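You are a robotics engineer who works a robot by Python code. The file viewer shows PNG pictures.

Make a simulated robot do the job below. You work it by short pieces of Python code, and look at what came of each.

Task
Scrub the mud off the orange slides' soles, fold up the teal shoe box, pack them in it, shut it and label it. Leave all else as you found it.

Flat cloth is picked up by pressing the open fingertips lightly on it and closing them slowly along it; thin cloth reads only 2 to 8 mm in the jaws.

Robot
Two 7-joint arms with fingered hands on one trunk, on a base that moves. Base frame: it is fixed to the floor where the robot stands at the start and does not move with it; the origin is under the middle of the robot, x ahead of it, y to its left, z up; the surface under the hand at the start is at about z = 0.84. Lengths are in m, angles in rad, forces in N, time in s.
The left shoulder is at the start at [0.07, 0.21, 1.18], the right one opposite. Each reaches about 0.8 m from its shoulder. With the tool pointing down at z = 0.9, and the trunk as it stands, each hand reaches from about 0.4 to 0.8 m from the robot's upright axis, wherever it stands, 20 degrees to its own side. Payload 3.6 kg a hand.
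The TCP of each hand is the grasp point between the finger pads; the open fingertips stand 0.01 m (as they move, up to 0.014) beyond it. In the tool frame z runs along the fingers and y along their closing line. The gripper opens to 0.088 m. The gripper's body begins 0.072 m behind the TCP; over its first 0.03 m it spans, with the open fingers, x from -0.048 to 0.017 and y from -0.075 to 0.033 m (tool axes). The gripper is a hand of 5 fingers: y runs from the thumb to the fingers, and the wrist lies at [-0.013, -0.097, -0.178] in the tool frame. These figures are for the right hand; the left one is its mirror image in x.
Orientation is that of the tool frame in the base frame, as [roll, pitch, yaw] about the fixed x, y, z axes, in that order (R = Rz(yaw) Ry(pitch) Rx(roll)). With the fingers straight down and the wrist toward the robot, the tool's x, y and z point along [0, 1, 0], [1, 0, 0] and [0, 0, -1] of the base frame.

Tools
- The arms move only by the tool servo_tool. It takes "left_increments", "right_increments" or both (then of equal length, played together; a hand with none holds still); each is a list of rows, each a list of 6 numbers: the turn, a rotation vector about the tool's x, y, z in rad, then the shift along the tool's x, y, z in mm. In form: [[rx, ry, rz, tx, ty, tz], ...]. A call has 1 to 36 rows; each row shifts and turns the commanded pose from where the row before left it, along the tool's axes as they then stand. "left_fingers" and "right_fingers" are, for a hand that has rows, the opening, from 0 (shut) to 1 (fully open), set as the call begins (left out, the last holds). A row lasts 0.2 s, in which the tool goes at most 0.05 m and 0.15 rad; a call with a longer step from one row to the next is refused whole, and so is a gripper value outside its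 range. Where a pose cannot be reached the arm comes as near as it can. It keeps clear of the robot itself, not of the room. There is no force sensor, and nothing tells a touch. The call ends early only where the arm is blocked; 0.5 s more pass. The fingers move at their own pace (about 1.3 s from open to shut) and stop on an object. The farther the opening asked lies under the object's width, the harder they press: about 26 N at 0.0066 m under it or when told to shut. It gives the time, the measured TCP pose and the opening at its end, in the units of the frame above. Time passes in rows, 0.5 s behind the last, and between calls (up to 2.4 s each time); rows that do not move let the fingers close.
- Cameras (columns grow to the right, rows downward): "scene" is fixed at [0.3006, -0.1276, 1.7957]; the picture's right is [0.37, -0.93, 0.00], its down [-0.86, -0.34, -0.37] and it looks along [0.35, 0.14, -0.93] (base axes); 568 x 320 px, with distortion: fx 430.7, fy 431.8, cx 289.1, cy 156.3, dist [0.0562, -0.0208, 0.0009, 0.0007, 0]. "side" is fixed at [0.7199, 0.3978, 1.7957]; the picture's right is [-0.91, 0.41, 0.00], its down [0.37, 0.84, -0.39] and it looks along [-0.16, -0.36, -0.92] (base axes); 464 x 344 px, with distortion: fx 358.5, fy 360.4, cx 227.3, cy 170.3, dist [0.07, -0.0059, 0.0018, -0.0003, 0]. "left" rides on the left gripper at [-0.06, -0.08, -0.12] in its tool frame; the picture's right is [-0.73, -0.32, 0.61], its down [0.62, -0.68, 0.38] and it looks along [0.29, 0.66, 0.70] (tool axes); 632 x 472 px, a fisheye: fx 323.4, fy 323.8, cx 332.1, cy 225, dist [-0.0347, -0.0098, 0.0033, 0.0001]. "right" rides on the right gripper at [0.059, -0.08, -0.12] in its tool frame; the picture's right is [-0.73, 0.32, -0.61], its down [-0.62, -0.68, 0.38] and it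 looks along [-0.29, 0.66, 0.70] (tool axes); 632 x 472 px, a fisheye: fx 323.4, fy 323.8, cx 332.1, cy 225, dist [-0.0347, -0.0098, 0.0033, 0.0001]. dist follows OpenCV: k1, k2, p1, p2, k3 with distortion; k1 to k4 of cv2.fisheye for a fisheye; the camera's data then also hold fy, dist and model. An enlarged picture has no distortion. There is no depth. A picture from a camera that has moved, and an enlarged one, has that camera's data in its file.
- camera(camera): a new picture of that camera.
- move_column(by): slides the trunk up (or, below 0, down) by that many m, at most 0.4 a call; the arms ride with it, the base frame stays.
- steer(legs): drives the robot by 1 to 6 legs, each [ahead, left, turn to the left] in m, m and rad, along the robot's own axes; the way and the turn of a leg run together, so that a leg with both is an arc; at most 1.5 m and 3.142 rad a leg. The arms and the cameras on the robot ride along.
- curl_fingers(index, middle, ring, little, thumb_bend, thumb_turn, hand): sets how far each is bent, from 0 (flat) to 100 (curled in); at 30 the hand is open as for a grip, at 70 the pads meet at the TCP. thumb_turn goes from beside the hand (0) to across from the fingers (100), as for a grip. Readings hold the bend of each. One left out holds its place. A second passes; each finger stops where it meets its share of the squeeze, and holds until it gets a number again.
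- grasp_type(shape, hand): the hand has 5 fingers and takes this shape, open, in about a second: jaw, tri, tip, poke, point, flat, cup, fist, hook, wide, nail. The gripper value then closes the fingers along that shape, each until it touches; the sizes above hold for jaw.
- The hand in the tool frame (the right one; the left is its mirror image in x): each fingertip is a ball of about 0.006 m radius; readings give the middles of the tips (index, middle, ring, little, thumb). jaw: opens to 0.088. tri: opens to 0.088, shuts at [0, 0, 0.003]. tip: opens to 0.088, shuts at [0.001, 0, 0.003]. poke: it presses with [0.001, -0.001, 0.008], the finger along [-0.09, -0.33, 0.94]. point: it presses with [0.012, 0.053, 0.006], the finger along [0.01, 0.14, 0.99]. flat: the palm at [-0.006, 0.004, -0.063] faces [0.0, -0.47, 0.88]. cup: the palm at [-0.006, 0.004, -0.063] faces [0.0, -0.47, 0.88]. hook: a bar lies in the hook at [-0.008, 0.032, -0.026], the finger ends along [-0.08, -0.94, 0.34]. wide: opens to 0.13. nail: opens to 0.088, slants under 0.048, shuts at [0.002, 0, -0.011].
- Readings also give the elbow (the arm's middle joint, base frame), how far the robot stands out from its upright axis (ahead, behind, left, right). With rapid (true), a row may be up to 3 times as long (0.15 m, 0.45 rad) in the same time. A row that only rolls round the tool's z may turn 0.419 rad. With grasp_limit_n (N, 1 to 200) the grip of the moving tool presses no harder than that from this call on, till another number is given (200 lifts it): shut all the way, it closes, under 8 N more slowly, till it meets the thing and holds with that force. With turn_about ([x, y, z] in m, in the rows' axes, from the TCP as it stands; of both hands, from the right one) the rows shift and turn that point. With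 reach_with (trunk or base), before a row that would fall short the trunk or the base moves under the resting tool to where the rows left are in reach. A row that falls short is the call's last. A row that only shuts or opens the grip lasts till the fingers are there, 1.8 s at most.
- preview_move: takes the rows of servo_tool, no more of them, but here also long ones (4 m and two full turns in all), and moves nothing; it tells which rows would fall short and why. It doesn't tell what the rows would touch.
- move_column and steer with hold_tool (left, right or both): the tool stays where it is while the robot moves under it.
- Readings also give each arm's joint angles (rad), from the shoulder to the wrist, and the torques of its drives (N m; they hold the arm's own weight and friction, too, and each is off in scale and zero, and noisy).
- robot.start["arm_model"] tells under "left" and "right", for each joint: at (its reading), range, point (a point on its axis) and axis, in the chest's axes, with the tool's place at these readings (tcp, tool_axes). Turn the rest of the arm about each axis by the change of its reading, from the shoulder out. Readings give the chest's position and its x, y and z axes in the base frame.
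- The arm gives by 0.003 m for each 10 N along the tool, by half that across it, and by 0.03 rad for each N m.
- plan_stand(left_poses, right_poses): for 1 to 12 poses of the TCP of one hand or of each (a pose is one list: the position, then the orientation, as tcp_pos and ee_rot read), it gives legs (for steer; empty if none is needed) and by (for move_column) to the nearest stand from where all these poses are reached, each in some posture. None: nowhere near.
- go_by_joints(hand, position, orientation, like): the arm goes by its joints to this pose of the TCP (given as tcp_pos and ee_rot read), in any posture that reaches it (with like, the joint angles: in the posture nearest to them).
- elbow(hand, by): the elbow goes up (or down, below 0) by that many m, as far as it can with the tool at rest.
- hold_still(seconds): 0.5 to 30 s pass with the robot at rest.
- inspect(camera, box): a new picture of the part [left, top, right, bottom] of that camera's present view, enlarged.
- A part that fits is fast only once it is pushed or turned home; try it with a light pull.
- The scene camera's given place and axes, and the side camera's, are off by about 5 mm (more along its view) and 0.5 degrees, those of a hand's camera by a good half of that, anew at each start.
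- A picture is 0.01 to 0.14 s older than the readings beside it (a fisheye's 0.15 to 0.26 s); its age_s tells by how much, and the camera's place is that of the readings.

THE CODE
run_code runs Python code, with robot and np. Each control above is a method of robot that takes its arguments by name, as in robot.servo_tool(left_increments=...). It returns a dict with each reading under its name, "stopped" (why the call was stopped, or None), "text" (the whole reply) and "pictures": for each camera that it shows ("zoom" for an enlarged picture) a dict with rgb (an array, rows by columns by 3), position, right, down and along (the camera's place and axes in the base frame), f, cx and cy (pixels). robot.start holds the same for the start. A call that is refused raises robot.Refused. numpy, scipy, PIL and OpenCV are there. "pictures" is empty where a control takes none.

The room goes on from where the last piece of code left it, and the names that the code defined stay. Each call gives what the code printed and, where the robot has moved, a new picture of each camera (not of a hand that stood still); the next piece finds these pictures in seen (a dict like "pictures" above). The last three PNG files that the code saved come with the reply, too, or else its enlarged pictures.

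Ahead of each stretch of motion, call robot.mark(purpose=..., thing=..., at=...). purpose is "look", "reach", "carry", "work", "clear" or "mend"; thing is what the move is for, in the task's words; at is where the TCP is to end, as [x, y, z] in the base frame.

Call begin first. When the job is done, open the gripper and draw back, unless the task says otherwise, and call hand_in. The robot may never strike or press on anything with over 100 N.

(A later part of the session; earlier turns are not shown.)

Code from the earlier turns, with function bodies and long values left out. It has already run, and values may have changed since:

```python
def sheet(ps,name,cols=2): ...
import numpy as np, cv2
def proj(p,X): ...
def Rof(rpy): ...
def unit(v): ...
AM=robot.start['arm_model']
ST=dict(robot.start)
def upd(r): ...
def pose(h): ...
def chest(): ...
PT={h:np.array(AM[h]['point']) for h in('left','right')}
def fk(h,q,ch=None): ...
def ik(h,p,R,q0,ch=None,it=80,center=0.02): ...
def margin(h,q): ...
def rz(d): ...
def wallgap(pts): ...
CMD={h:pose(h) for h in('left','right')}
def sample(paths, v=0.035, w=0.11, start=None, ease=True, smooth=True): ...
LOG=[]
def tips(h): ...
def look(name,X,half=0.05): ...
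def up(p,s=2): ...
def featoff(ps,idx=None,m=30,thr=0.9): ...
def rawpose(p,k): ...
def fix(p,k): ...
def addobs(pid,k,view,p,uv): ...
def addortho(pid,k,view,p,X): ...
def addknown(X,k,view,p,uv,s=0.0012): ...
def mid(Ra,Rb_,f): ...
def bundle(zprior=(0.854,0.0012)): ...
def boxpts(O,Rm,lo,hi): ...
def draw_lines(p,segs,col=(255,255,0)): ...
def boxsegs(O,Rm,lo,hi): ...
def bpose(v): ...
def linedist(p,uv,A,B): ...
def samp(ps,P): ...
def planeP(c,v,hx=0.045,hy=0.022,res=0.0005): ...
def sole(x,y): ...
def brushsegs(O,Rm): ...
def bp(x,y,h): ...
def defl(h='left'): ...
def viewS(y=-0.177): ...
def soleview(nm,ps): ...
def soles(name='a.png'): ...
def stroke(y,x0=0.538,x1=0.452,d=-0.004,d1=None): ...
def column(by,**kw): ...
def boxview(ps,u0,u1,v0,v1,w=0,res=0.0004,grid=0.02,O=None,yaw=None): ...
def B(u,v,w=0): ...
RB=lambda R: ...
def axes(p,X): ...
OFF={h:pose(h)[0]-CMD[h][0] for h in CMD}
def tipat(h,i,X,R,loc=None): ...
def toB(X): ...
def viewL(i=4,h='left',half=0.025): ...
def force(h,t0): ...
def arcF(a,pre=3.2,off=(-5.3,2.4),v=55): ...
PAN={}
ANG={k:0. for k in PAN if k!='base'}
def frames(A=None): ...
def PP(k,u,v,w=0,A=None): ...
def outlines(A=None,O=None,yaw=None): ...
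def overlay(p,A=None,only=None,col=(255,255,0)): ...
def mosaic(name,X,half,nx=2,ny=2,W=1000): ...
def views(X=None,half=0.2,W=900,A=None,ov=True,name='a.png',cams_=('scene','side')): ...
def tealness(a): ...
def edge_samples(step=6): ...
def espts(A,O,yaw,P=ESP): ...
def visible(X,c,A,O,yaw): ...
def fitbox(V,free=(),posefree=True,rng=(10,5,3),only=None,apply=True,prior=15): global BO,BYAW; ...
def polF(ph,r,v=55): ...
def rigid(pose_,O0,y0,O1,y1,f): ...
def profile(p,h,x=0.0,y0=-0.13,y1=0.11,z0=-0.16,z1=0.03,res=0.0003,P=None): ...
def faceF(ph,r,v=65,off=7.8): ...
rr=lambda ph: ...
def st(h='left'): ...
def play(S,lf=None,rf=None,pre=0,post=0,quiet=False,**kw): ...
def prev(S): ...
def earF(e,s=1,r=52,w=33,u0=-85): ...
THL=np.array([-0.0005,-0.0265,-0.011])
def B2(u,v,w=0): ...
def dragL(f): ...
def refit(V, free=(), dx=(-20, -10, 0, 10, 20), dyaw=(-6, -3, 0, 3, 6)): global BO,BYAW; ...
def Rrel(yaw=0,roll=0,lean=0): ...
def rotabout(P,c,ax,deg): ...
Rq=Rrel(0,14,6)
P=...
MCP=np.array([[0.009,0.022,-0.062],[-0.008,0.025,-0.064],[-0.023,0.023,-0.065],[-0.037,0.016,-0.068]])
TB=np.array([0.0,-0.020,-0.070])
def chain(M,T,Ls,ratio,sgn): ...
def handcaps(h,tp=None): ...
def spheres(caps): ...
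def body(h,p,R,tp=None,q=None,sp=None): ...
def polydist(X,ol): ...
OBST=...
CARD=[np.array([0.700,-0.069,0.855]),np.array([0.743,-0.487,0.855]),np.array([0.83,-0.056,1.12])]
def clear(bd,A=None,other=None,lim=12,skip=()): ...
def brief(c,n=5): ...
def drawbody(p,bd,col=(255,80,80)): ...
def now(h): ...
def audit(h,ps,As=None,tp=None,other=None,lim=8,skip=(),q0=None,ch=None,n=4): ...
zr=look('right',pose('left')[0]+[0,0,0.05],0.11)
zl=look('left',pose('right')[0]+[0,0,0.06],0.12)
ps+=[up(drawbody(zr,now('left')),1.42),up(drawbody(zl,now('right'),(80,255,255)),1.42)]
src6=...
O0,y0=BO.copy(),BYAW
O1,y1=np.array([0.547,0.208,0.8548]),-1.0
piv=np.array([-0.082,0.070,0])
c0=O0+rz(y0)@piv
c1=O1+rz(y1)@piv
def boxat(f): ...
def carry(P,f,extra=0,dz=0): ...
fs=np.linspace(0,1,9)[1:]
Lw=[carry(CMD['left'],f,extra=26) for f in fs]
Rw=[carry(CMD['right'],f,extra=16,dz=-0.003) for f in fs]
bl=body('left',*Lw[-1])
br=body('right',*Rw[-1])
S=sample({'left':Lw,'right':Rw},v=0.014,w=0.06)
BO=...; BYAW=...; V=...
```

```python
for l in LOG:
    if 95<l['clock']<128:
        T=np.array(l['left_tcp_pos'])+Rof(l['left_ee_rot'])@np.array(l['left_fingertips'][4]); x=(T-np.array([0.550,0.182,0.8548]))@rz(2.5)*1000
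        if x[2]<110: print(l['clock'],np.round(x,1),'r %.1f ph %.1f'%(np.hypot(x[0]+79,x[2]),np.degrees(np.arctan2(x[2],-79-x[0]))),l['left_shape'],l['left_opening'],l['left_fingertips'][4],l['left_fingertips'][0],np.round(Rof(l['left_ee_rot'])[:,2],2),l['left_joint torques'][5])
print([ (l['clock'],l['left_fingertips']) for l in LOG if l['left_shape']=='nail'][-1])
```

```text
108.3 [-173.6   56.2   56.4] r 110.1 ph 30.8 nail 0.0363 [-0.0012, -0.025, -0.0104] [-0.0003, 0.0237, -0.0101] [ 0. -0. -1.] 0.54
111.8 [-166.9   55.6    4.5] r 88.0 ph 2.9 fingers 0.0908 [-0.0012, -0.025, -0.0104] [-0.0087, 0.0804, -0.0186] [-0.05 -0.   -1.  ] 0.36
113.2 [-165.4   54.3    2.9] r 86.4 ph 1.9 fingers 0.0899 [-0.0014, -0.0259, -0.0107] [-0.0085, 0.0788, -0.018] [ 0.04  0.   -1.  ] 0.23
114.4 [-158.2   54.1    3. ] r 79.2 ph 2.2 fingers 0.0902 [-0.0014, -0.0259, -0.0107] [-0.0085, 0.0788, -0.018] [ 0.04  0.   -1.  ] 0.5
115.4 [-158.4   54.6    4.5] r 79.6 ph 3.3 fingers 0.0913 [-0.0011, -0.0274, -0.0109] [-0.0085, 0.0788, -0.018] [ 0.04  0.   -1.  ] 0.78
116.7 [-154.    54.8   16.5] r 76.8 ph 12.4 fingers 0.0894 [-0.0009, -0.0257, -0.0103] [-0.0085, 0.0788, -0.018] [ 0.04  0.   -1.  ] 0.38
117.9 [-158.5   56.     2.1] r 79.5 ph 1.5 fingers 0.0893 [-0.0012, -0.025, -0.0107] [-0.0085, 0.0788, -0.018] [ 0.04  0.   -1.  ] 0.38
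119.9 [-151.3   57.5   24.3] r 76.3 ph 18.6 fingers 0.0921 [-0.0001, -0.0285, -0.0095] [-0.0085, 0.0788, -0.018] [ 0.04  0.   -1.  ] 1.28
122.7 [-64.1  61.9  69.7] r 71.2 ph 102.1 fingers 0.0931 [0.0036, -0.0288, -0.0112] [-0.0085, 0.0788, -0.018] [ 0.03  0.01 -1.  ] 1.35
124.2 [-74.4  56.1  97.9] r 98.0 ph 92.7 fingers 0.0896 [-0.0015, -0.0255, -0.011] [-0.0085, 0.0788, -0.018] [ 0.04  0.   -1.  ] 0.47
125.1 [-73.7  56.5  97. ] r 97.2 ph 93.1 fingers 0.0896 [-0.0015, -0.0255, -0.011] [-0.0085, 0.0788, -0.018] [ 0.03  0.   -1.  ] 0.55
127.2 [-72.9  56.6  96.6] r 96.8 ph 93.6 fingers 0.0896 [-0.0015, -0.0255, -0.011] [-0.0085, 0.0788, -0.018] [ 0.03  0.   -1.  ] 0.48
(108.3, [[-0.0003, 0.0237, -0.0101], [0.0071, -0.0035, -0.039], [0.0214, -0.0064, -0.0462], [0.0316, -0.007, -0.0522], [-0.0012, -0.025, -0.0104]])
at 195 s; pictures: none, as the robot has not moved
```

```python
pL,RL=CMD['left']; pR,RR=CMD['right']; UP=np.array([0,0,1.])
def flat(v): v=np.array(v,float); v[2]=0; return unit(v)
fr=[0.12,0.28,0.44,0.6,0.76,0.9,1.0]
Lo=[(pL+flat(RL[:,1])*0.046*f+UP*0.004*f,RL) for f in fr]; Ro=[(pR+flat(RR[:,1])*0.038*f+UP*0.002*f,RR) for f in fr]
JAWL=np.array([[-0.005,0.049,0.002],[0.009,0.05,0.003],[0.023,0.05,0],[0.036,0.048,-0.016],[0,-0.05,0.001]])
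TRIR=np.array([[0.007,0.049,0.002],[-0.007,0.05,0.003],[-0.021,-0.006,-0.045],[-0.031,-0.007,-0.052],[0,-0.05,0.001]])
EXTR=np.array([[0.0085,0.078,-0.017],[-0.007,0.080,-0.016],[-0.021,-0.006,-0.045],[-0.031,-0.007,-0.052],[0,-0.028,0.003]])
A1=dict(F=76,fel=92,fer=92)
RHL=Rrel(-15); RK=Rrel(82,-16)
Lw=[(Lo[-1][0]+UP*0.055,RL),(B(25,52,88),RHL),(B(42,48,45),RHL),(B(43,48,14),RHL)]
Rw=[(Ro[-1][0]+UP*0.052,RR),(B(10,-150,115),Rrel(45,5)),tipat('right',1,B(90,-185,75),Rrel(70,-10),EXTR[1]),tipat('right',1,B(108,-200,35),RK,EXTR[1])]
S=sample({'left':Lw,'right':Rw},v=0.035,w=0.13,start={'left':Lo[-1],'right':Ro[-1]})
audit('left',S['left'],[A1]*40,tp=JAWL); audit('right',S['right'],[A1]*40,tp=TRIR)
S={'left':Lo+S['left'],'right':Ro+S['right']}; prev(S)
```

```text
0 [-49.  64.  64.] e0.000 m0.46 [ 0.5 -0.7  0.4] thumb3/F:-7.2 thumb2/F:-3.8
1 [-49.  64.  94.] e0.000 m0.39 [ 0.5 -0.8  0.5] thumb3/F:3.9
2 [-42.  63.  94.] e0.000 m0.42 [ 0.6 -0.8  0.4] 
3 [-21.  59.  93.] e0.000 m0.51 [ 0.7 -0.9  0.4] 
4 [ 3. 56. 91.] e0.000 m0.50 [ 0.8 -0.9  0.3] 
5 [22. 53. 89.] e0.000 m0.47 [ 0.8 -0.9  0.3] 
6 [29. 51. 85.] e0.000 m0.48 [ 0.9 -0.9  0.3] 
7 [35. 50. 76.] e0.000 m0.51 [ 0.9 -0.9  0.3] 
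8 [39. 49. 65.] e0.000 m0.55 [ 0.9 -0.9  0.3] 
9 [41. 48. 52.] e0.000 m0.58 [ 0.9 -0.8  0.3] 
10 [42. 48. 38.] e0.000 m0.62 [ 0.9 -0.8  0.3] 
11 [43. 48. 22.] e0.000 m0.66 [ 0.8 -0.8  0.3] 
12 [43. 48. 14.] e0.000 m0.68 [ 0.8 -0.7  0.3] middle3/K:5.3 index3/K:6.3 thumb3/base:6.8 middle3/mat:7.3
0 [-45. -61.  63.] e0.000 m0.18 [-2.7  1.  -0.8] thumb3/F:-5.4 thumb2/F:3.3
1 [-45. -61.  92.] e0.000 m0.23 [-2.6  1.1 -0.9] 
2 [-41. -68. 101.] e0.000 m0.24 [-2.6  1.  -1. ] 
3 [-28. -88. 108.] e0.000 m0.24 [-2.6  1.  -1.3] 
4 [ -10. -115.  113.] e0.000 m0.27 [-2.6  0.9 -1.6] 
5 [   6. -142.  115.] e0.000 m0.35 [-2.5  0.8 -1.9] 
6 [  18. -167.  113.] e0.000 m0.48 [-2.4  0.8 -2.1] 
7 [  28. -197.  105.] e0.000 m0.63 [-2.2  0.7 -2.3] 
8 [  38. -226.   92.] e0.000 m0.45 [-2.1  0.6 -2.5] 
9 [  49. -250.   78.] e0.000 m0.22 [-1.8  0.4 -2.8] 
10 [  63. -265.   65.] e0.023 m0.00 [-1.6  0.4 -3. ] 
11 [  81. -276.   49.] e0.103 m0.00 [-1.5  0.4 -3. ] 
12 [  89. -279.   41.] e0.130 m0.00 [-1.5  0.4 -3. ] 
20 rows; right hand would fall short: row 18, 19, 20 (row 18: joint 7 at its end (1 is at the shoulder); short by 0.011 m and 0.052 rad; another posture of the arm reaches the last pose; with reach_with the robot looks for a place from which the rows are in reach)
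at 195 s; pictures: scene, side
```

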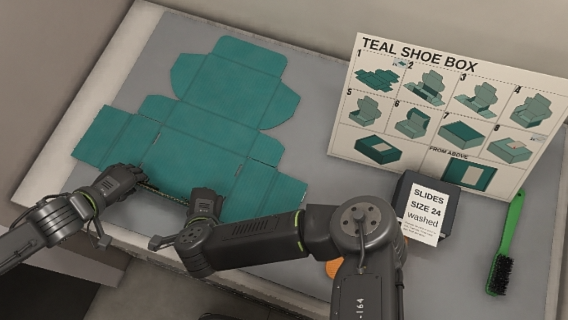

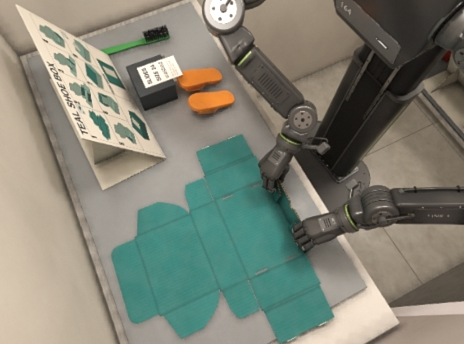

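```python
def family(h,P,n=60,ch=None,seed=0):
    rs=np.random.RandomState(seed); lo,hi=np.array(AM[h]['range']).T; out=[]
    for k in range(n):
        q,ep,er=ik(h,P[0],P[1],lo+(hi-lo)*rs.rand(7)*0.9+0.05*(hi-lo),ch,it=60,center=0.0)
        if ep<1e-3 and er<0.01: out.append((fk(h,q,ch)[2][3],q))
    return out
keys={'Kear0':tipat('right',1,B(108,-191,3),RK,EXTR[1]),'Kear1':tipat('right',1,B(108,-36,20),RK,EXTR[1]),'I0':tipat('right',1,B(0,-274,3),RK,EXTR[1]),'O1':tipat('right',1,B(0,-120,80),RK,EXTR[1]),
 'roll0':tipat('right',4,B(0,-167,40),Rrel(90,22),EXTR[4]),'roll1':(B(0,-108,35),Rrel(90,0))}
for k,P in keys.items():
    F_=family('right',P,40); F_=[f for f in F_ if f[1][5]>0]; F_.sort(key=lambda f:f[0][2]); print(k)
    last=0
    for e,q in F_:
        if e[2]>last+0.035: print('   elbow',np.round(e,2),np.round(q,2),'m %.2f'%margin('right',q)); last=e[2]
```

```text
Kear0
   elbow [ 0.48 -0.27  1.25] [ 1.49  0.33 -2.28  1.21 -1.11  0.52  2.5 ] m 0.28
Kear1
   elbow [ 0.46 -0.15  1.2 ] [ 1.3  -0.07 -1.93  0.71 -1.32  0.8   2.58] m 0.33
   elbow [ 0.45 -0.12  1.24] [ 1.48 -0.21 -2.56  0.72 -0.5   0.61  2.35] m 0.01
I0
   elbow [ 0.43 -0.41  1.22] [ 1.33  0.81 -2.02  1.81 -1.91  0.65  2.99] m 0.01
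O1
   elbow [ 0.42 -0.3   1.11] [ 0.85  0.4  -1.15  1.73 -2.19  1.37  3.  ] m 0.00
   elbow [ 0.48 -0.29  1.26] [ 1.49  0.41 -1.96  1.73 -1.82  0.81 -3.  ] m 0.00
roll0
   elbow [ 0.46 -0.31  1.19] [ 1.24  0.47 -1.94  1.49 -0.44  0.22  1.59] m 0.63
   elbow [ 0.48 -0.26  1.26] [ 1.55  0.26 -2.46  1.49  1.15  0.38  0.35] m 0.11
roll1
   elbow [ 0.48 -0.23  1.21] [ 1.35  0.21 -2.    1.34 -1.43  0.44  2.75] m 0.25
   elbow [ 0.48 -0.18  1.28] [ 1.61  0.   -2.46  1.34 -0.26  0.17  1.97] m 0.10
at 195 s; pictures: none, as the robot has not moved
```

```python
qs=np.array([1.28,0.06,-2.04,1.12,-2.15,0.43,-2.4])
def scan(h,fn,yaws,leans,q0):
    for yw in yaws:
        row=[]
        for ln in leans:
            q=q0.copy(); w_=9; e_=0
            for P in fn(yw,ln):
                q,ep,er=ik(h,P[0],P[1],q,it=50); w_=min(w_,margin(h,q)); e_=max(e_,ep+er/4)
            row.append('%5.2f%s'%(w_,'*' if e_>0.002 else ' '))
        print(yw,' '.join(row))
leans=(-30,-15,0,15,30)
print('K ear'); scan('right',lambda y,l:[tipat('right',1,B(*x),Rrel(y,-16,l),EXTR[1]) for x in((108,-191,3),(108,-110,80),(108,-36,20))],(50,60,70,80),leans,qs)
print('side'); scan('right',lambda y,l:[tipat('right',1,B(*x),Rrel(y,-16,l),EXTR[1]) for x in((0,-274,3),(0,-195,80),(0,-118,10),(0,-198,3),(0,-120,80))],(50,60,70,80),leans,qs)
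print('roll'); scan('right',lambda y,l:[tipat('right',4,B(0,-167,40),Rrel(y,22,l),EXTR[4]),tipat('right',4,B(0,-122,66),Rrel(y,10,l),EXTR[4]),(B(0,-108,35),Rrel(y,0,l))],(60,70,80,90),leans,qs)
ql=np.array(ST['left_joint angles'])
print('left ear'); scan('left',lambda y,l:[tipat('left',4,B(*x),Rrel(y,-8,l),THL) for x in((108,191,3),(108,110,80),(108,36,20))],(-50,-60,-70,-80,-90),(0,15,30,45),ql)
print('left pinch'); scan('left',lambda y,l:[(B(*x),Rrel(y,0,l)) for x in((125,105,58),(75,100,70),(35,90,50))],(-50,-60,-70,-80,-90),(0,15,30,45),ql)
```

```text
K ear
50  0.00*  0.26   0.36   0.05   0.00*
60  0.00*  0.00*  0.28   0.22   0.00*
70  0.00*  0.00*  0.00*  0.32   0.00*
80  0.00*  0.00*  0.00*  0.00*  0.16 
side
50  0.36   0.39   0.17   0.00*  0.00*
60  0.08   0.36   0.34   0.00*  0.00*
70  0.00*  0.00*  0.34   0.11   0.00*
80  0.00*  0.00*  0.06   0.27   0.00*
roll
60  0.00*  0.00*  0.38   0.00*  0.00*
70  0.00*  0.00*  0.45   0.12   0.00*
80  0.00*  0.00*  0.16   0.17   0.00*
90  0.00*  0.00*  0.00   0.20   0.00*
left ear
-50  0.00*  0.39*  0.28*  0.00*
-60  0.01*  0.00*  0.00*  0.00*
-70  0.00*  0.24*  0.00*  0.00*
-80  0.05*  0.17*  0.36*  0.38*
-90  0.04*  0.00*  0.00*  0.38*
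left pinch
-50  0.33   0.58   0.79   0.99 
-60  0.16*  0.44   0.65   0.86 
-70  0.14*  0.31   0.53   0.75 
-80  0.02*  0.17   0.42   0.69 
-90  0.00*  0.11*  0.32   0.66
at 195 s; pictures: none, as the robot has not moved
```

```python
THR=np.array([0.0008,-0.0255,-0.011])
print('segments',np.linalg.norm(PT['left'][3]-PT['left'][1]),np.linalg.norm(PT['left'][5]-PT['left'][3]),fk('left',ql)[2][1])
BOs,BYs=BO.copy(),BYAW
for dO,dy in(((-0.03,-0.02,0),3),):
    BO=BOs+dO; BYAW=BYs+dy; print('==',BO,BYAW)
    print('left ear'); scan('left',lambda y,l:[tipat('left',4,B(*x),Rrel(y,-6,l),THL) for x in((105,191,3),(105,110,80),(105,36,20))],(-50,-60,-70,-80),(0,10,20,30,40),ql)
    print('right hook K ear+side'); scan('right',lambda y,l:[tipat('right',4,B(*x),Rrel(y,6,l),THR) for x in((105,-191,3),(105,-110,80),(105,-36,20),(0,-274,3),(0,-195,80),(0,-118,10))],(50,60,70,80),(0,5,10,15,20),qs)
    print('O'); scan('right',lambda y,l:[tipat('right',1,B(*x),Rrel(y,-16,l),EXTR[1]) for x in((0,-198,3),(0,-120,80))],(50,60,70,80),(0,5,10,15,20),qs)
    print('roll'); scan('right',lambda y,l:[tipat('right',4,B(0,-167,40),Rrel(y,22,l),EXTR[4]),tipat('right',4,B(0,-122,66),Rrel(y,10,l),EXTR[4]),(B(0,-108,35),Rrel(y,0,l))],(70,80,90),(0,5,10,15,20),qs)
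BO,BYAW=BOs.copy(),BYs
c,cR=chest()
for dz in(-0.06,-0.12):
    ch=(c+[0,0,dz],cR); print(dz)
    for y,l in((-60,15),(-70,20),(-70,30),(-80,30)):
        q,ep,er=ik('left',*tipat('left',4,B(105,191,3),Rrel(y,-6,l),THL),ql,ch,it=100); print(y,l,round(ep,3),np.round(q,2),np.round(fk('left',q,ch)[2][3],2))
```

```text
segments 0.3081137776861009 0.29272799661118853 [0.1134 0.1745 1.2902]
== [0.5141 0.1952 0.8548] 2.300013677273049
left ear
-50  0.00*  0.42   0.54   0.80   0.77 
-60  0.00*  0.16   0.42   0.69   0.70 
-70  0.00*  0.19*  0.29   0.59   0.64 
-80  0.03*  0.13*  0.16   0.49   0.58 
right hook K ear+side
50  0.17   0.06   0.00*  0.00*  0.00*
60  0.00*  0.00*  0.07   0.00*  0.00*
70  0.00*  0.00*  0.01   0.07   0.00*
80  0.00*  0.00*  0.00   0.05   0.07 
O
50  0.19   0.05   0.00*  0.00*  0.00*
60  0.33   0.19   0.05   0.00*  0.00*
70  0.41   0.37   0.23   0.10   0.00*
80  0.16   0.23   0.29   0.27   0.14 
roll
70  0.44   0.33   0.23   0.12   0.00*
80  0.21   0.36   0.26   0.17   0.08 
90  0.02   0.08   0.26   0.19   0.10 
-0.06
-60 15 0.007 [ 1.08  0.46 -0.66  0.19  1.77 -1.22 -1.94] [0.35 0.33 1.12]
-70 20 0.008 [ 1.04  0.5  -0.73  0.28  1.86 -1.25 -2.09] [0.34 0.34 1.11]
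-70 30 0.0 [ 1.11  0.63 -1.55  0.43 -0.32  1.05  0.8 ] [0.32 0.37 1.11]
-80 30 0.002 [ 1.05  0.48 -0.73  0.19  1.93 -1.29 -2.41] [0.35 0.34 1.11]
-0.12
-60 15 0.0 [ 1.07  0.64 -0.9   0.56  1.95 -1.2  -1.68] [0.32 0.37 1.06]
-70 20 0.0 [ 1.09  0.64 -0.96  0.55  2.04 -1.24 -1.9 ] [0.32 0.37 1.06]
-70 30 0.0 [ 0.89  0.7  -0.67  0.78  1.94 -1.14 -1.94] [0.29 0.39 1.03]
-80 30 0.0 [ 0.99  0.7  -0.85  0.69  2.02 -1.21 -2.11] [0.3  0.39 1.05]
at 195 s; pictures: none, as the robot has not moved
```

```python
def best(h,fn,yaws,leans,q0,ch):
    out=[]
    for yw in yaws:
        b=(-1,None,None)
        for ln in leans:
            q=q0.copy(); w_=9; g=9
            for P in fn(yw,ln):
                q,ep,er=ik(h,P[0],P[1],q,ch,it=40); w_=min(w_,margin(h,q)) if ep+er/4<0.002 else -1; g=min(g,wallgap(fk(h,q,ch)[2]))
                if w_<0: break
            if w_>b[0]: b=(round(float(w_),2),ln,round(float(g),2))
        out.append((yw,)+b)
    return out
for dO,dy,dz in(((0,0,0),0,-0.11),((-0.005,-0.025,0),0,-0.07),((-0.005,-0.025,0),-4,-0.11),((-0.005,-0.025,0),0,0)):
    BO=BOs+dO; BYAW=BYs+dy; ch=(c+[0,0,dz],cR); print('==',BO,BYAW,dz)
    print('left ear',best('left',lambda y,l:[tipat('left',4,B(*x),Rrel(y,-6,l),THL) for x in((105,191,3),(105,110,80),(105,36,20))],(-55,-70),(15,25,35),ql,ch))
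    print('right K',best('right',lambda y,l:[tipat('right',4,B(*x),Rrel(y,6,l),THR) for x in((105,-191,3),(105,-110,80),(105,-36,20))],(50,65,80),(0,8,16,24),qs,ch))
    print('right I',best('right',lambda y,l:[tipat('right',4,B(*x),Rrel(y,6,l),THR) for x in((0,-274,3),(0,-195,80),(0,-118,10))],(50,65,80),(-8,0,8,16),qs,ch))
    print('roll',best('right',lambda y,l:[tipat('right',4,B(0,-167,40),Rrel(y,22,l),EXTR[4]),tipat('right',4,B(0,-122,66),Rrel(y,10,l),EXTR[4]),(B(0,-108,35),Rrel(y,0,l))],(80,90),(0,8,16),qs,ch))
BO,BYAW=BOs.copy(),BYs
```

```text
== [0.5441 0.2152 0.8548] -0.6999863227269512 -0.11
left ear [(-55, 0.62, 35, -0.0), (-70, 0.56, 35, -0.01)]
right K [(50, 0.33, 8, 0.1), (65, 0.33, 16, 0.09), (80, 0.29, 24, 0.09)]
right I [(50, 0.61, -8, 0.11), (65, 0.46, 0, 0.11), (80, 0.31, 16, 0.1)]
roll [(80, 0.41, 8, 0.12), (90, 0.3, 16, 0.12)]
== [0.5391 0.1902 0.8548] -0.6999863227269512 -0.07
left ear [(-55, 0.65, 35, 0.02), (-70, 0.62, 35, 0.02)]
right K [(50, 0.4, 8, 0.1), (65, 0.34, 16, 0.09), (80, 0.27, 24, 0.09)]
right I [(50, 0.59, -8, 0.11), (65, 0.45, 0, 0.11), (80, 0.33, 8, 0.1)]
roll [(80, 0.37, 8, 0.12), (90, 0.25, 16, 0.12)]
== [0.5391 0.1902 0.8548] -4.699986322726951 -0.11
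left ear [(-55, 0.6, 35, 0.02), (-70, 0.36, 35, 0.02)]
right K [(50, 0.44, 0, 0.11), (65, 0.43, 8, 0.1), (80, 0.28, 16, 0.1)]
right I [(50, 0.49, -8, 0.11), (65, 0.47, 0, 0.11), (80, 0.4, 8, 0.1)]
roll [(80, 0.38, 0, 0.13), (90, 0.28, 8, 0.13)]
== [0.5391 0.1902 0.8548] -0.6999863227269512 0
left ear [(-55, 0.44, 35, 0.02), (-70, -1, None, None)]
right K [(50, 0.29, 8, 0.1), (65, 0.27, 16, 0.09), (80, 0.2, 24, 0.09)]
right I [(50, 0.54, -8, 0.11), (65, 0.44, 0, 0.11), (80, 0.32, 8, 0.1)]
roll [(80, 0.3, 8, 0.12), (90, 0.19, 8, 0.13)]
at 195 s; pictures: none, as the robot has not moved
```

```python
dS=np.array([-0.002,-0.025,0]); BO=BOs+dS
pL,RL=CMD['left']; pR,RR=CMD['right']
S1=sample({'left':[(pL+dS,RL)],'right':[(pR+dS,RR)]},v=0.01); pL=pL+dS; pR=pR+dS
Lo=[(pL+flat(RL[:,1])*0.046*f+UP*0.004*f,RL) for f in fr]; Ro=[(pR+flat(RR[:,1])*0.038*f+UP*0.002*f,RR) for f in fr]
uD,vD=RB(np.eye(3))[:,0],RB(np.eye(3))[:,1]
RK=Rrel(65,6,14)
Lw=[(Lo[-1][0]+UP*0.012-uD*0.014-vD*0.008,RL),(Lo[-1][0]+UP*0.06-uD*0.016-vD*0.008,RL),(B(0,52,100),RHL),(B(42,48,100),RHL)]
Rw=[(Ro[-1][0]+UP*0.012-uD*0.014+vD*0.004,RR),(Ro[-1][0]+UP*0.058-uD*0.016+vD*0.004,RR),(B(10,-120,120),Rrel(40,10,10)),tipat('right',4,B(100,-205,120),RK,THR)]
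S2=sample({'left':Lw,'right':Rw},v=[0.015,0.03,0.035,0.035],w=0.13,start={'left':Lo[-1],'right':Ro[-1]})
audit('left',S2['left'][:6],[A1]*40,tp=JAWL); audit('right',S2['right'][:6],[A1]*40,tp=TRIR)
if prev({h:S1[h]+o+S2[h] for h,o in(('left',Lo),('right',Ro))}):
    robot.mark(purpose='carry',thing='teal shoe box blank',at=[float(a) for a in pR]); play(S1,quiet=True)
    robot.mark(purpose='clear',thing='front ears of the teal shoe box',at=[float(a) for a in Ro[-1][0]]); play({'left':Lo,'right':Ro},lf=1.0,rf=1.0,grasp_limit_n=200)
    ANG.update(A1)
    V=views(B(0,0,30),0.28,W=900); refit(V,free=['F','fel','fer'],dx=(-12,-6,0,6,12),dyaw=(-3,0,3)); sheet([overlay(p) for p in V],'a.png'); print(np.round(toB(tips('right')),1),np.round(toB(tips('left')),1))
```

```text
0 [-56.  59.  42.] e0.000 m0.45 [ 0.3 -0.8  0.4] thumb2/F:-8 thumb1/F:-7.7 thumb0/F:-1.9 thumb3/F:-0.2
1 [-63.  56.  55.] e0.000 m0.39 [ 0.3 -0.8  0.5] thumb2/F:-2.4 thumb1/F:3 thumb3/F:3.3
2 [-65.  56.  92.] e0.000 m0.30 [ 0.4 -0.9  0.5] 
3 [-61.  55. 100.] e0.000 m0.30 [ 0.5 -0.9  0.5] 
4 [-42.  54. 100.] e0.000 m0.38 [ 0.6 -0.9  0.5] 
5 [-17.  53. 100.] e0.000 m0.43 [ 0.7 -1.   0.4] 
0 [-53. -59.  44.] e0.000 m0.11 [-2.8  1.  -0.7] thumb2/F:-8.5 thumb3/F:-7.5 little3/fer:1.7 little2/fer:3.8
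1 [-60. -57.  57.] e0.000 m0.13 [-2.7  1.1 -0.7] thumb2/F:-7.9 thumb3/F:-4.5
2 [-61. -57.  90.] e0.000 m0.19 [-2.7  1.1 -0.8] 
3 [-58. -60. 105.] e0.000 m0.19 [-2.7  1.1 -0.8] 
4 [-39. -78. 113.] e0.000 m0.12 [-2.7  1.1 -1. ] 
5 [ -12. -102.  119.] e0.000 m0.04 [-2.8  1.  -1.2] 
22 rows; every row is in reach
left tcp [0.4952 0.2531 0.8911] off mm [ 1.3 -1.3 -3.2] rot [ 0.001 -0.003  0.005] open 0.0879 q [-0.04  0.85 -0.45  2.04  0.33 -0.75  0.4 ] elbow [0.0951, 0.3965, 1.0797] gap 0.11
right tcp [0.4967 0.1287 0.897 ] off mm [ 0.4 -0.7  0.7] rot [0.002 0.002 0.004] open 0.0847 q [ 1.37  0.08 -2.15  1.74 -2.81  1.1  -0.92] elbow [0.47, -0.1945, 1.2149] gap 0.15
fit shift [ 6.94 -2.41  2.07] {'F': (69.7, '0/0'), 'fel': (83.6, '2/3'), 'fer': (98.9, '3/6')} inl 495/527
[0.5611 0.1938 0.8548] -1.63
[[ -18.   -44.4   47.5]
 [ -12.8  -57.1   42.1]
 [ -62.1 -100.2   81. ]
 [ -60.1 -110.8   84.7]
 [-111.8  -83.5   36.6]] [[ -21.6   41.5   44. ]
 [ -17.5   56.2   44. ]
 [ -15.3   69.    49.6]
 [ -19.1   82.4   64.9]
 [-115.4   67.5   24.8]]
at 198 s; pictures: scene, right, left, side, a.png
```

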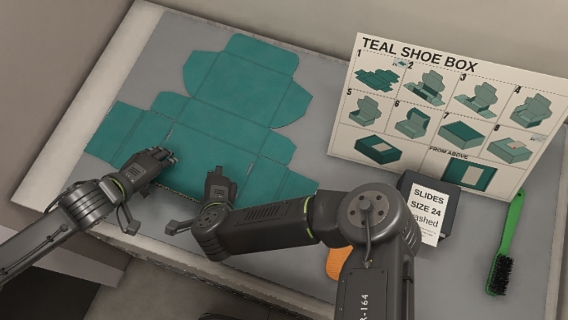

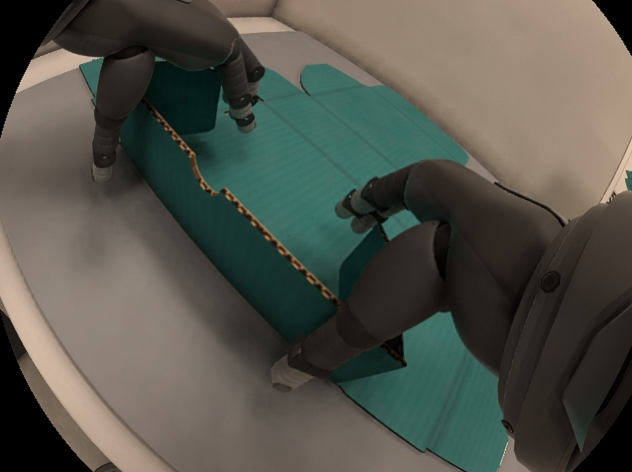

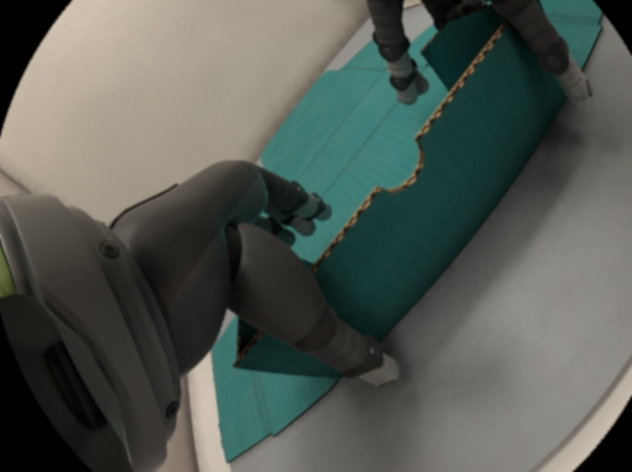

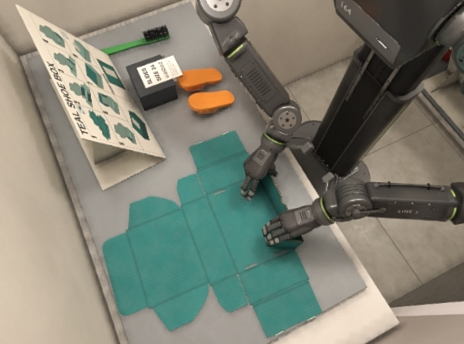

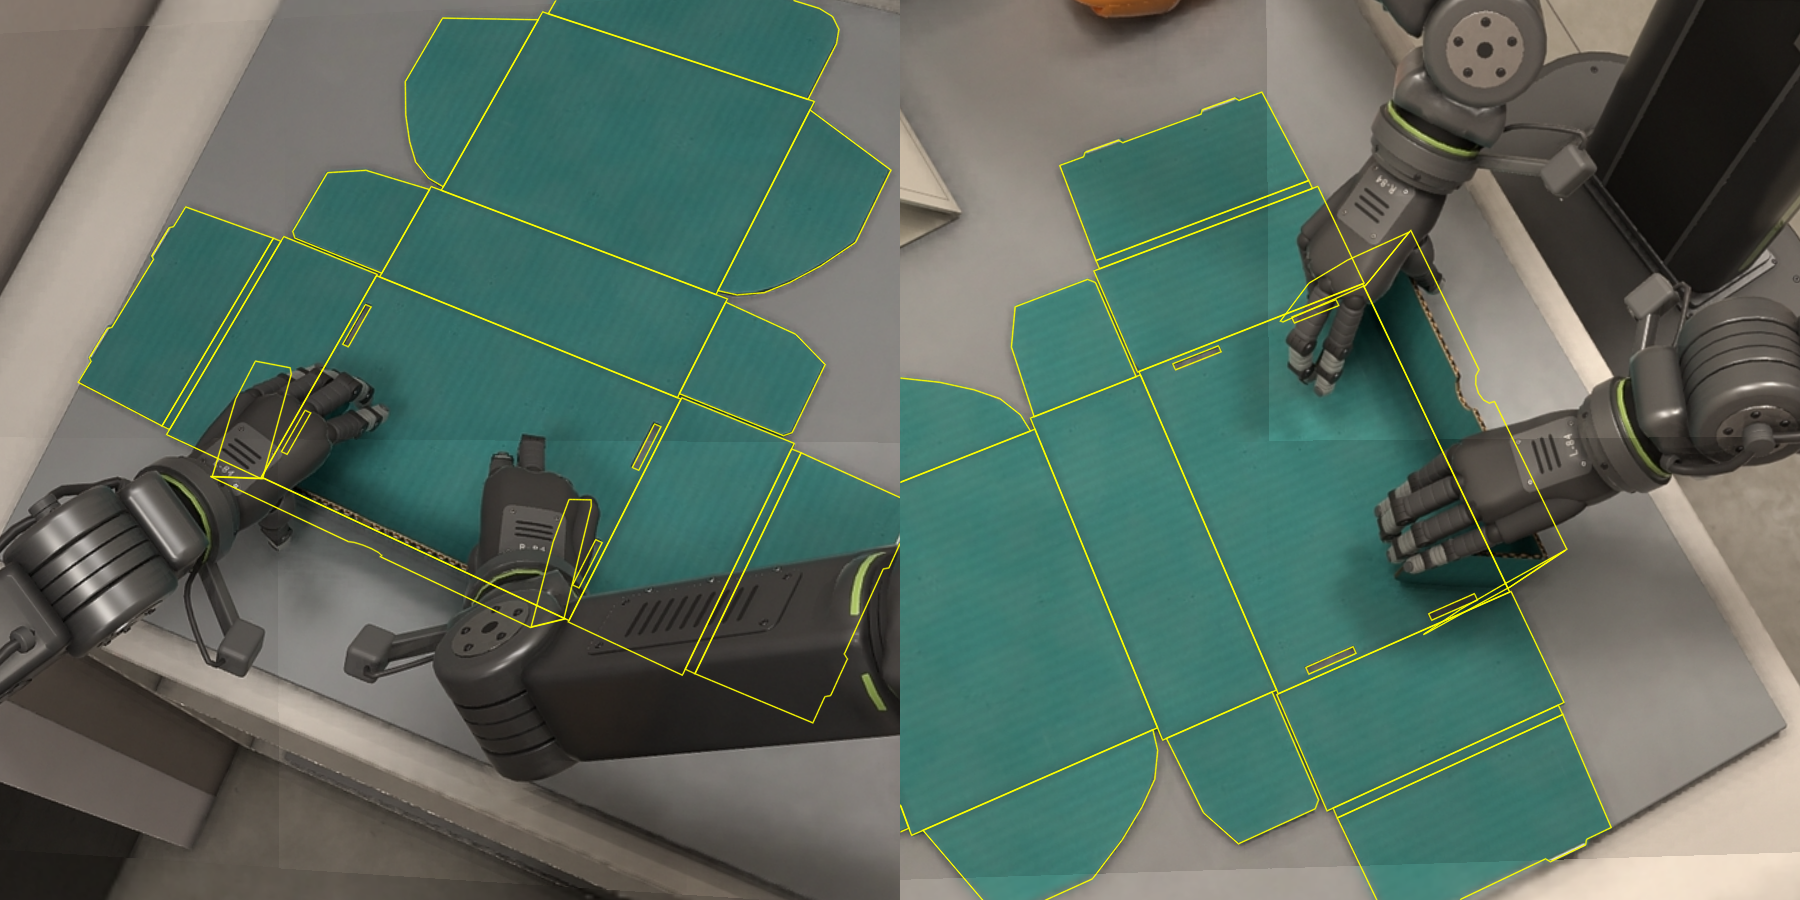

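```python
ANG.update(F=88,fel=113,fer=112)
ps=[look('right',B(-40,85,45),0.07),look('left',B(-40,-85,45),0.07),look('side',B(-40,85,45),0.07),look('right',B(-40,-85,45),0.05)]
fitbox(ps+V,free=['F','fel','fer'],rng=(8,4,2),posefree=False)
sheet([up(overlay(p,only=['F','fel','fer']),1.4) for p in ps],'a.png',cols=2)
print(brief(clear(now('left')),8)); print(brief(clear(now('right')),8))
```

```text
fit shift [ 0.  0. -0.] {'F': (82.2, '33/68'), 'fel': (115.0, '44/61'), 'fer': (107.3, '13/17')} inl 619/758
little3/fel:-5.4 little2/fel:-0.5 thumb0/F:1 ring2/fel:3.7 ring3/fel:3.8 thumb1/F:5.1 little1/fel:8.8 thumb2/F:9.4
thumb1/F:-5.2 little2/fer:-4.3 little3/fer:-3.8 thumb2/F:-3.7 ring1/fer:-3.4 ring3/fer:-2.3 little1/fer:-2.2 thumb0/F:-2.1
at 198 s; pictures: a.png
```

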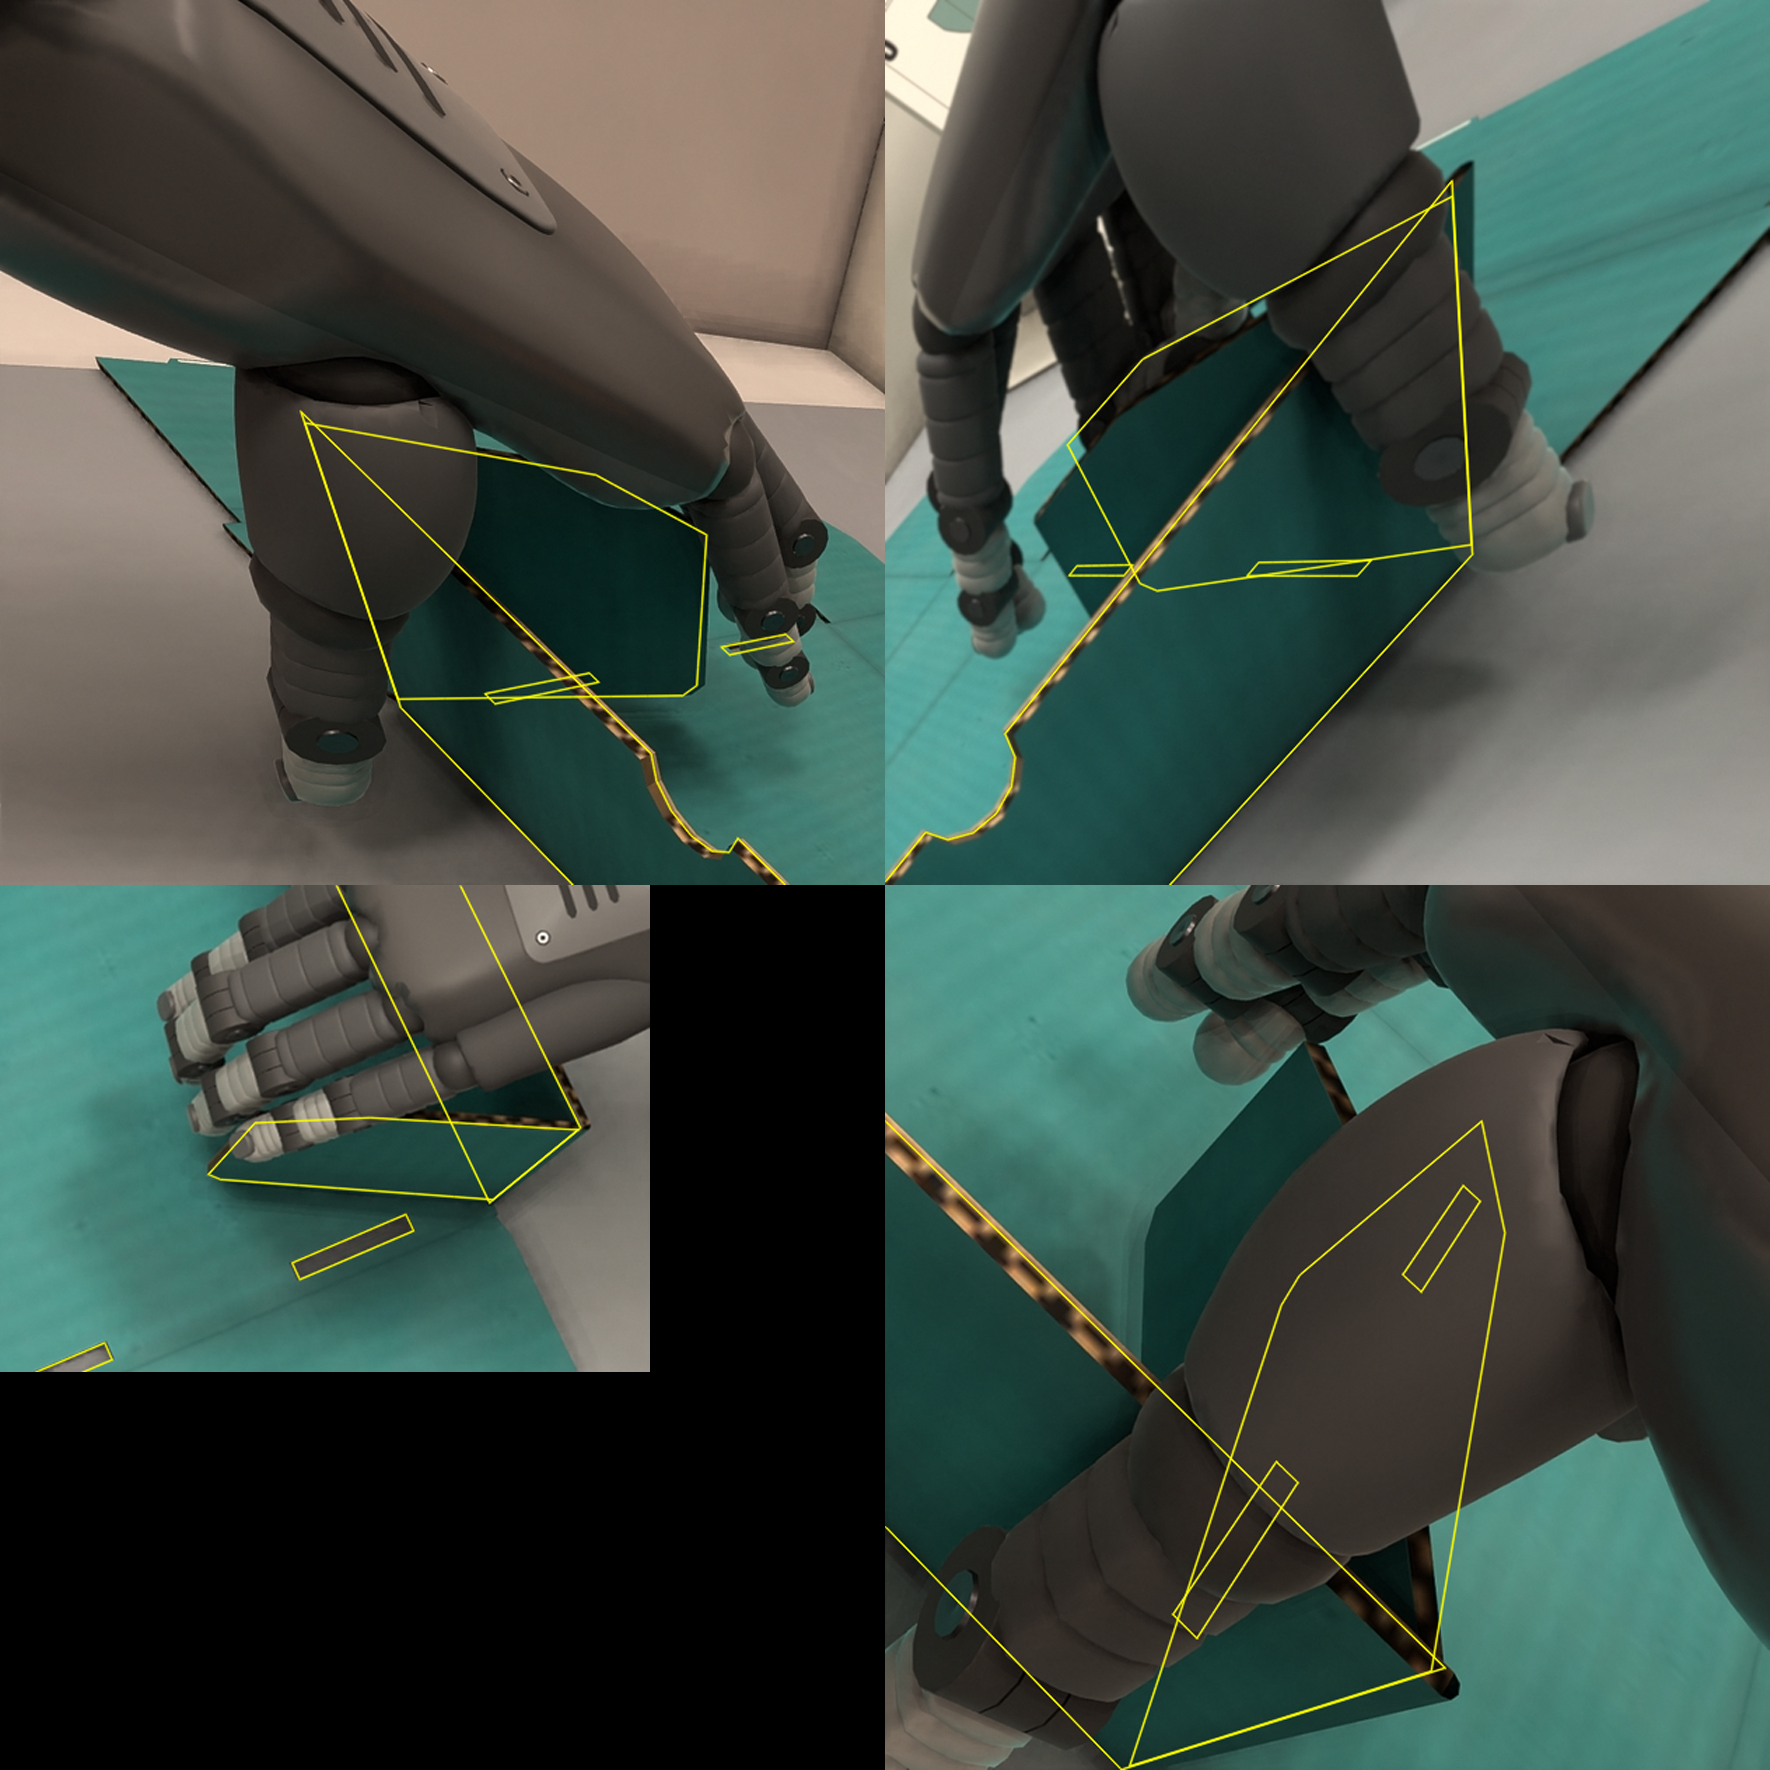

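```python
uD,vD=RB(np.eye(3))[:,0],RB(np.eye(3))[:,1]
RHL=Rrel(-15); RK=Rrel(65,6,14)
pL,RL=CMD['left']; pR,RR=CMD['right']
Lw=[(pL+UP*0.022-uD*0.002,RL),(pL+UP*0.064-uD*0.004,RL),(B(0,52,104),RHL),(B(42,48,102),RHL)]
Rw=[(pR+UP*0.022-uD*0.002,RR),(pR+UP*0.058-uD*0.003,RR),(B(10,-120,120),Rrel(42,6,6)),tipat('right',4,B(100,-205,125),RK,THR)]
S2=sample({'left':Lw,'right':Rw},v=[0.015,0.03,0.04,0.04],w=0.13)
if prev(S2):
    robot.mark(purpose='reach',thing='right back ear of the teal shoe box',at=[float(a) for a in Rw[-1][0]]); play(S2)
    upd(robot.grasp_type(shape='nail',hand='right'))
    ANG.update(A1)
    V=views(B(0,0,30),0.28,W=900); refit(V,free=['F','fel','fer'],dx=(-12,-6,0,6,12),dyaw=(-3,0,3)); sheet([overlay(p) for p in V],'a.png'); print(ST['right_fingertips'])
```

```text
11 rows; every row is in reach
left tcp [0.6061 0.2383 0.9548] off mm [ 1.7 -2.3 -2. ] rot [0.003 0.001 0.002] open 0.0879 q [ 0.57  0.68 -0.62  1.69  0.77 -1.14  0.14] elbow [0.2405, 0.3716, 1.0924] gap 0.10
right tcp [0.6701 0.0089 0.9747] off mm [ 0.9 -0.7  0.9] rot [0.    0.001 0.005] open 0.0862 q [ 1.63  0.48 -2.18  1.56 -2.46  0.26 -2.25] elbow [0.4756, -0.3173, 1.2904] gap 0.22
fit shift [-0.58  1.22 -0.3 ] {'F': (82.4, '13/16'), 'fel': (102.8, '30/48'), 'fer': (101.7, '39/63')} inl 560/631
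[0.5605 0.195  0.8548] -1.93
[[0.0, 0.0492, 0.0016], [-0.0068, -0.0029, -0.0379], [-0.0211, -0.006, -0.0462], [-0.0305, -0.0071, -0.0525], [-0.0006, -0.0498, 0.001]]
at 202 s; pictures: scene, right, left, side, a.png
```

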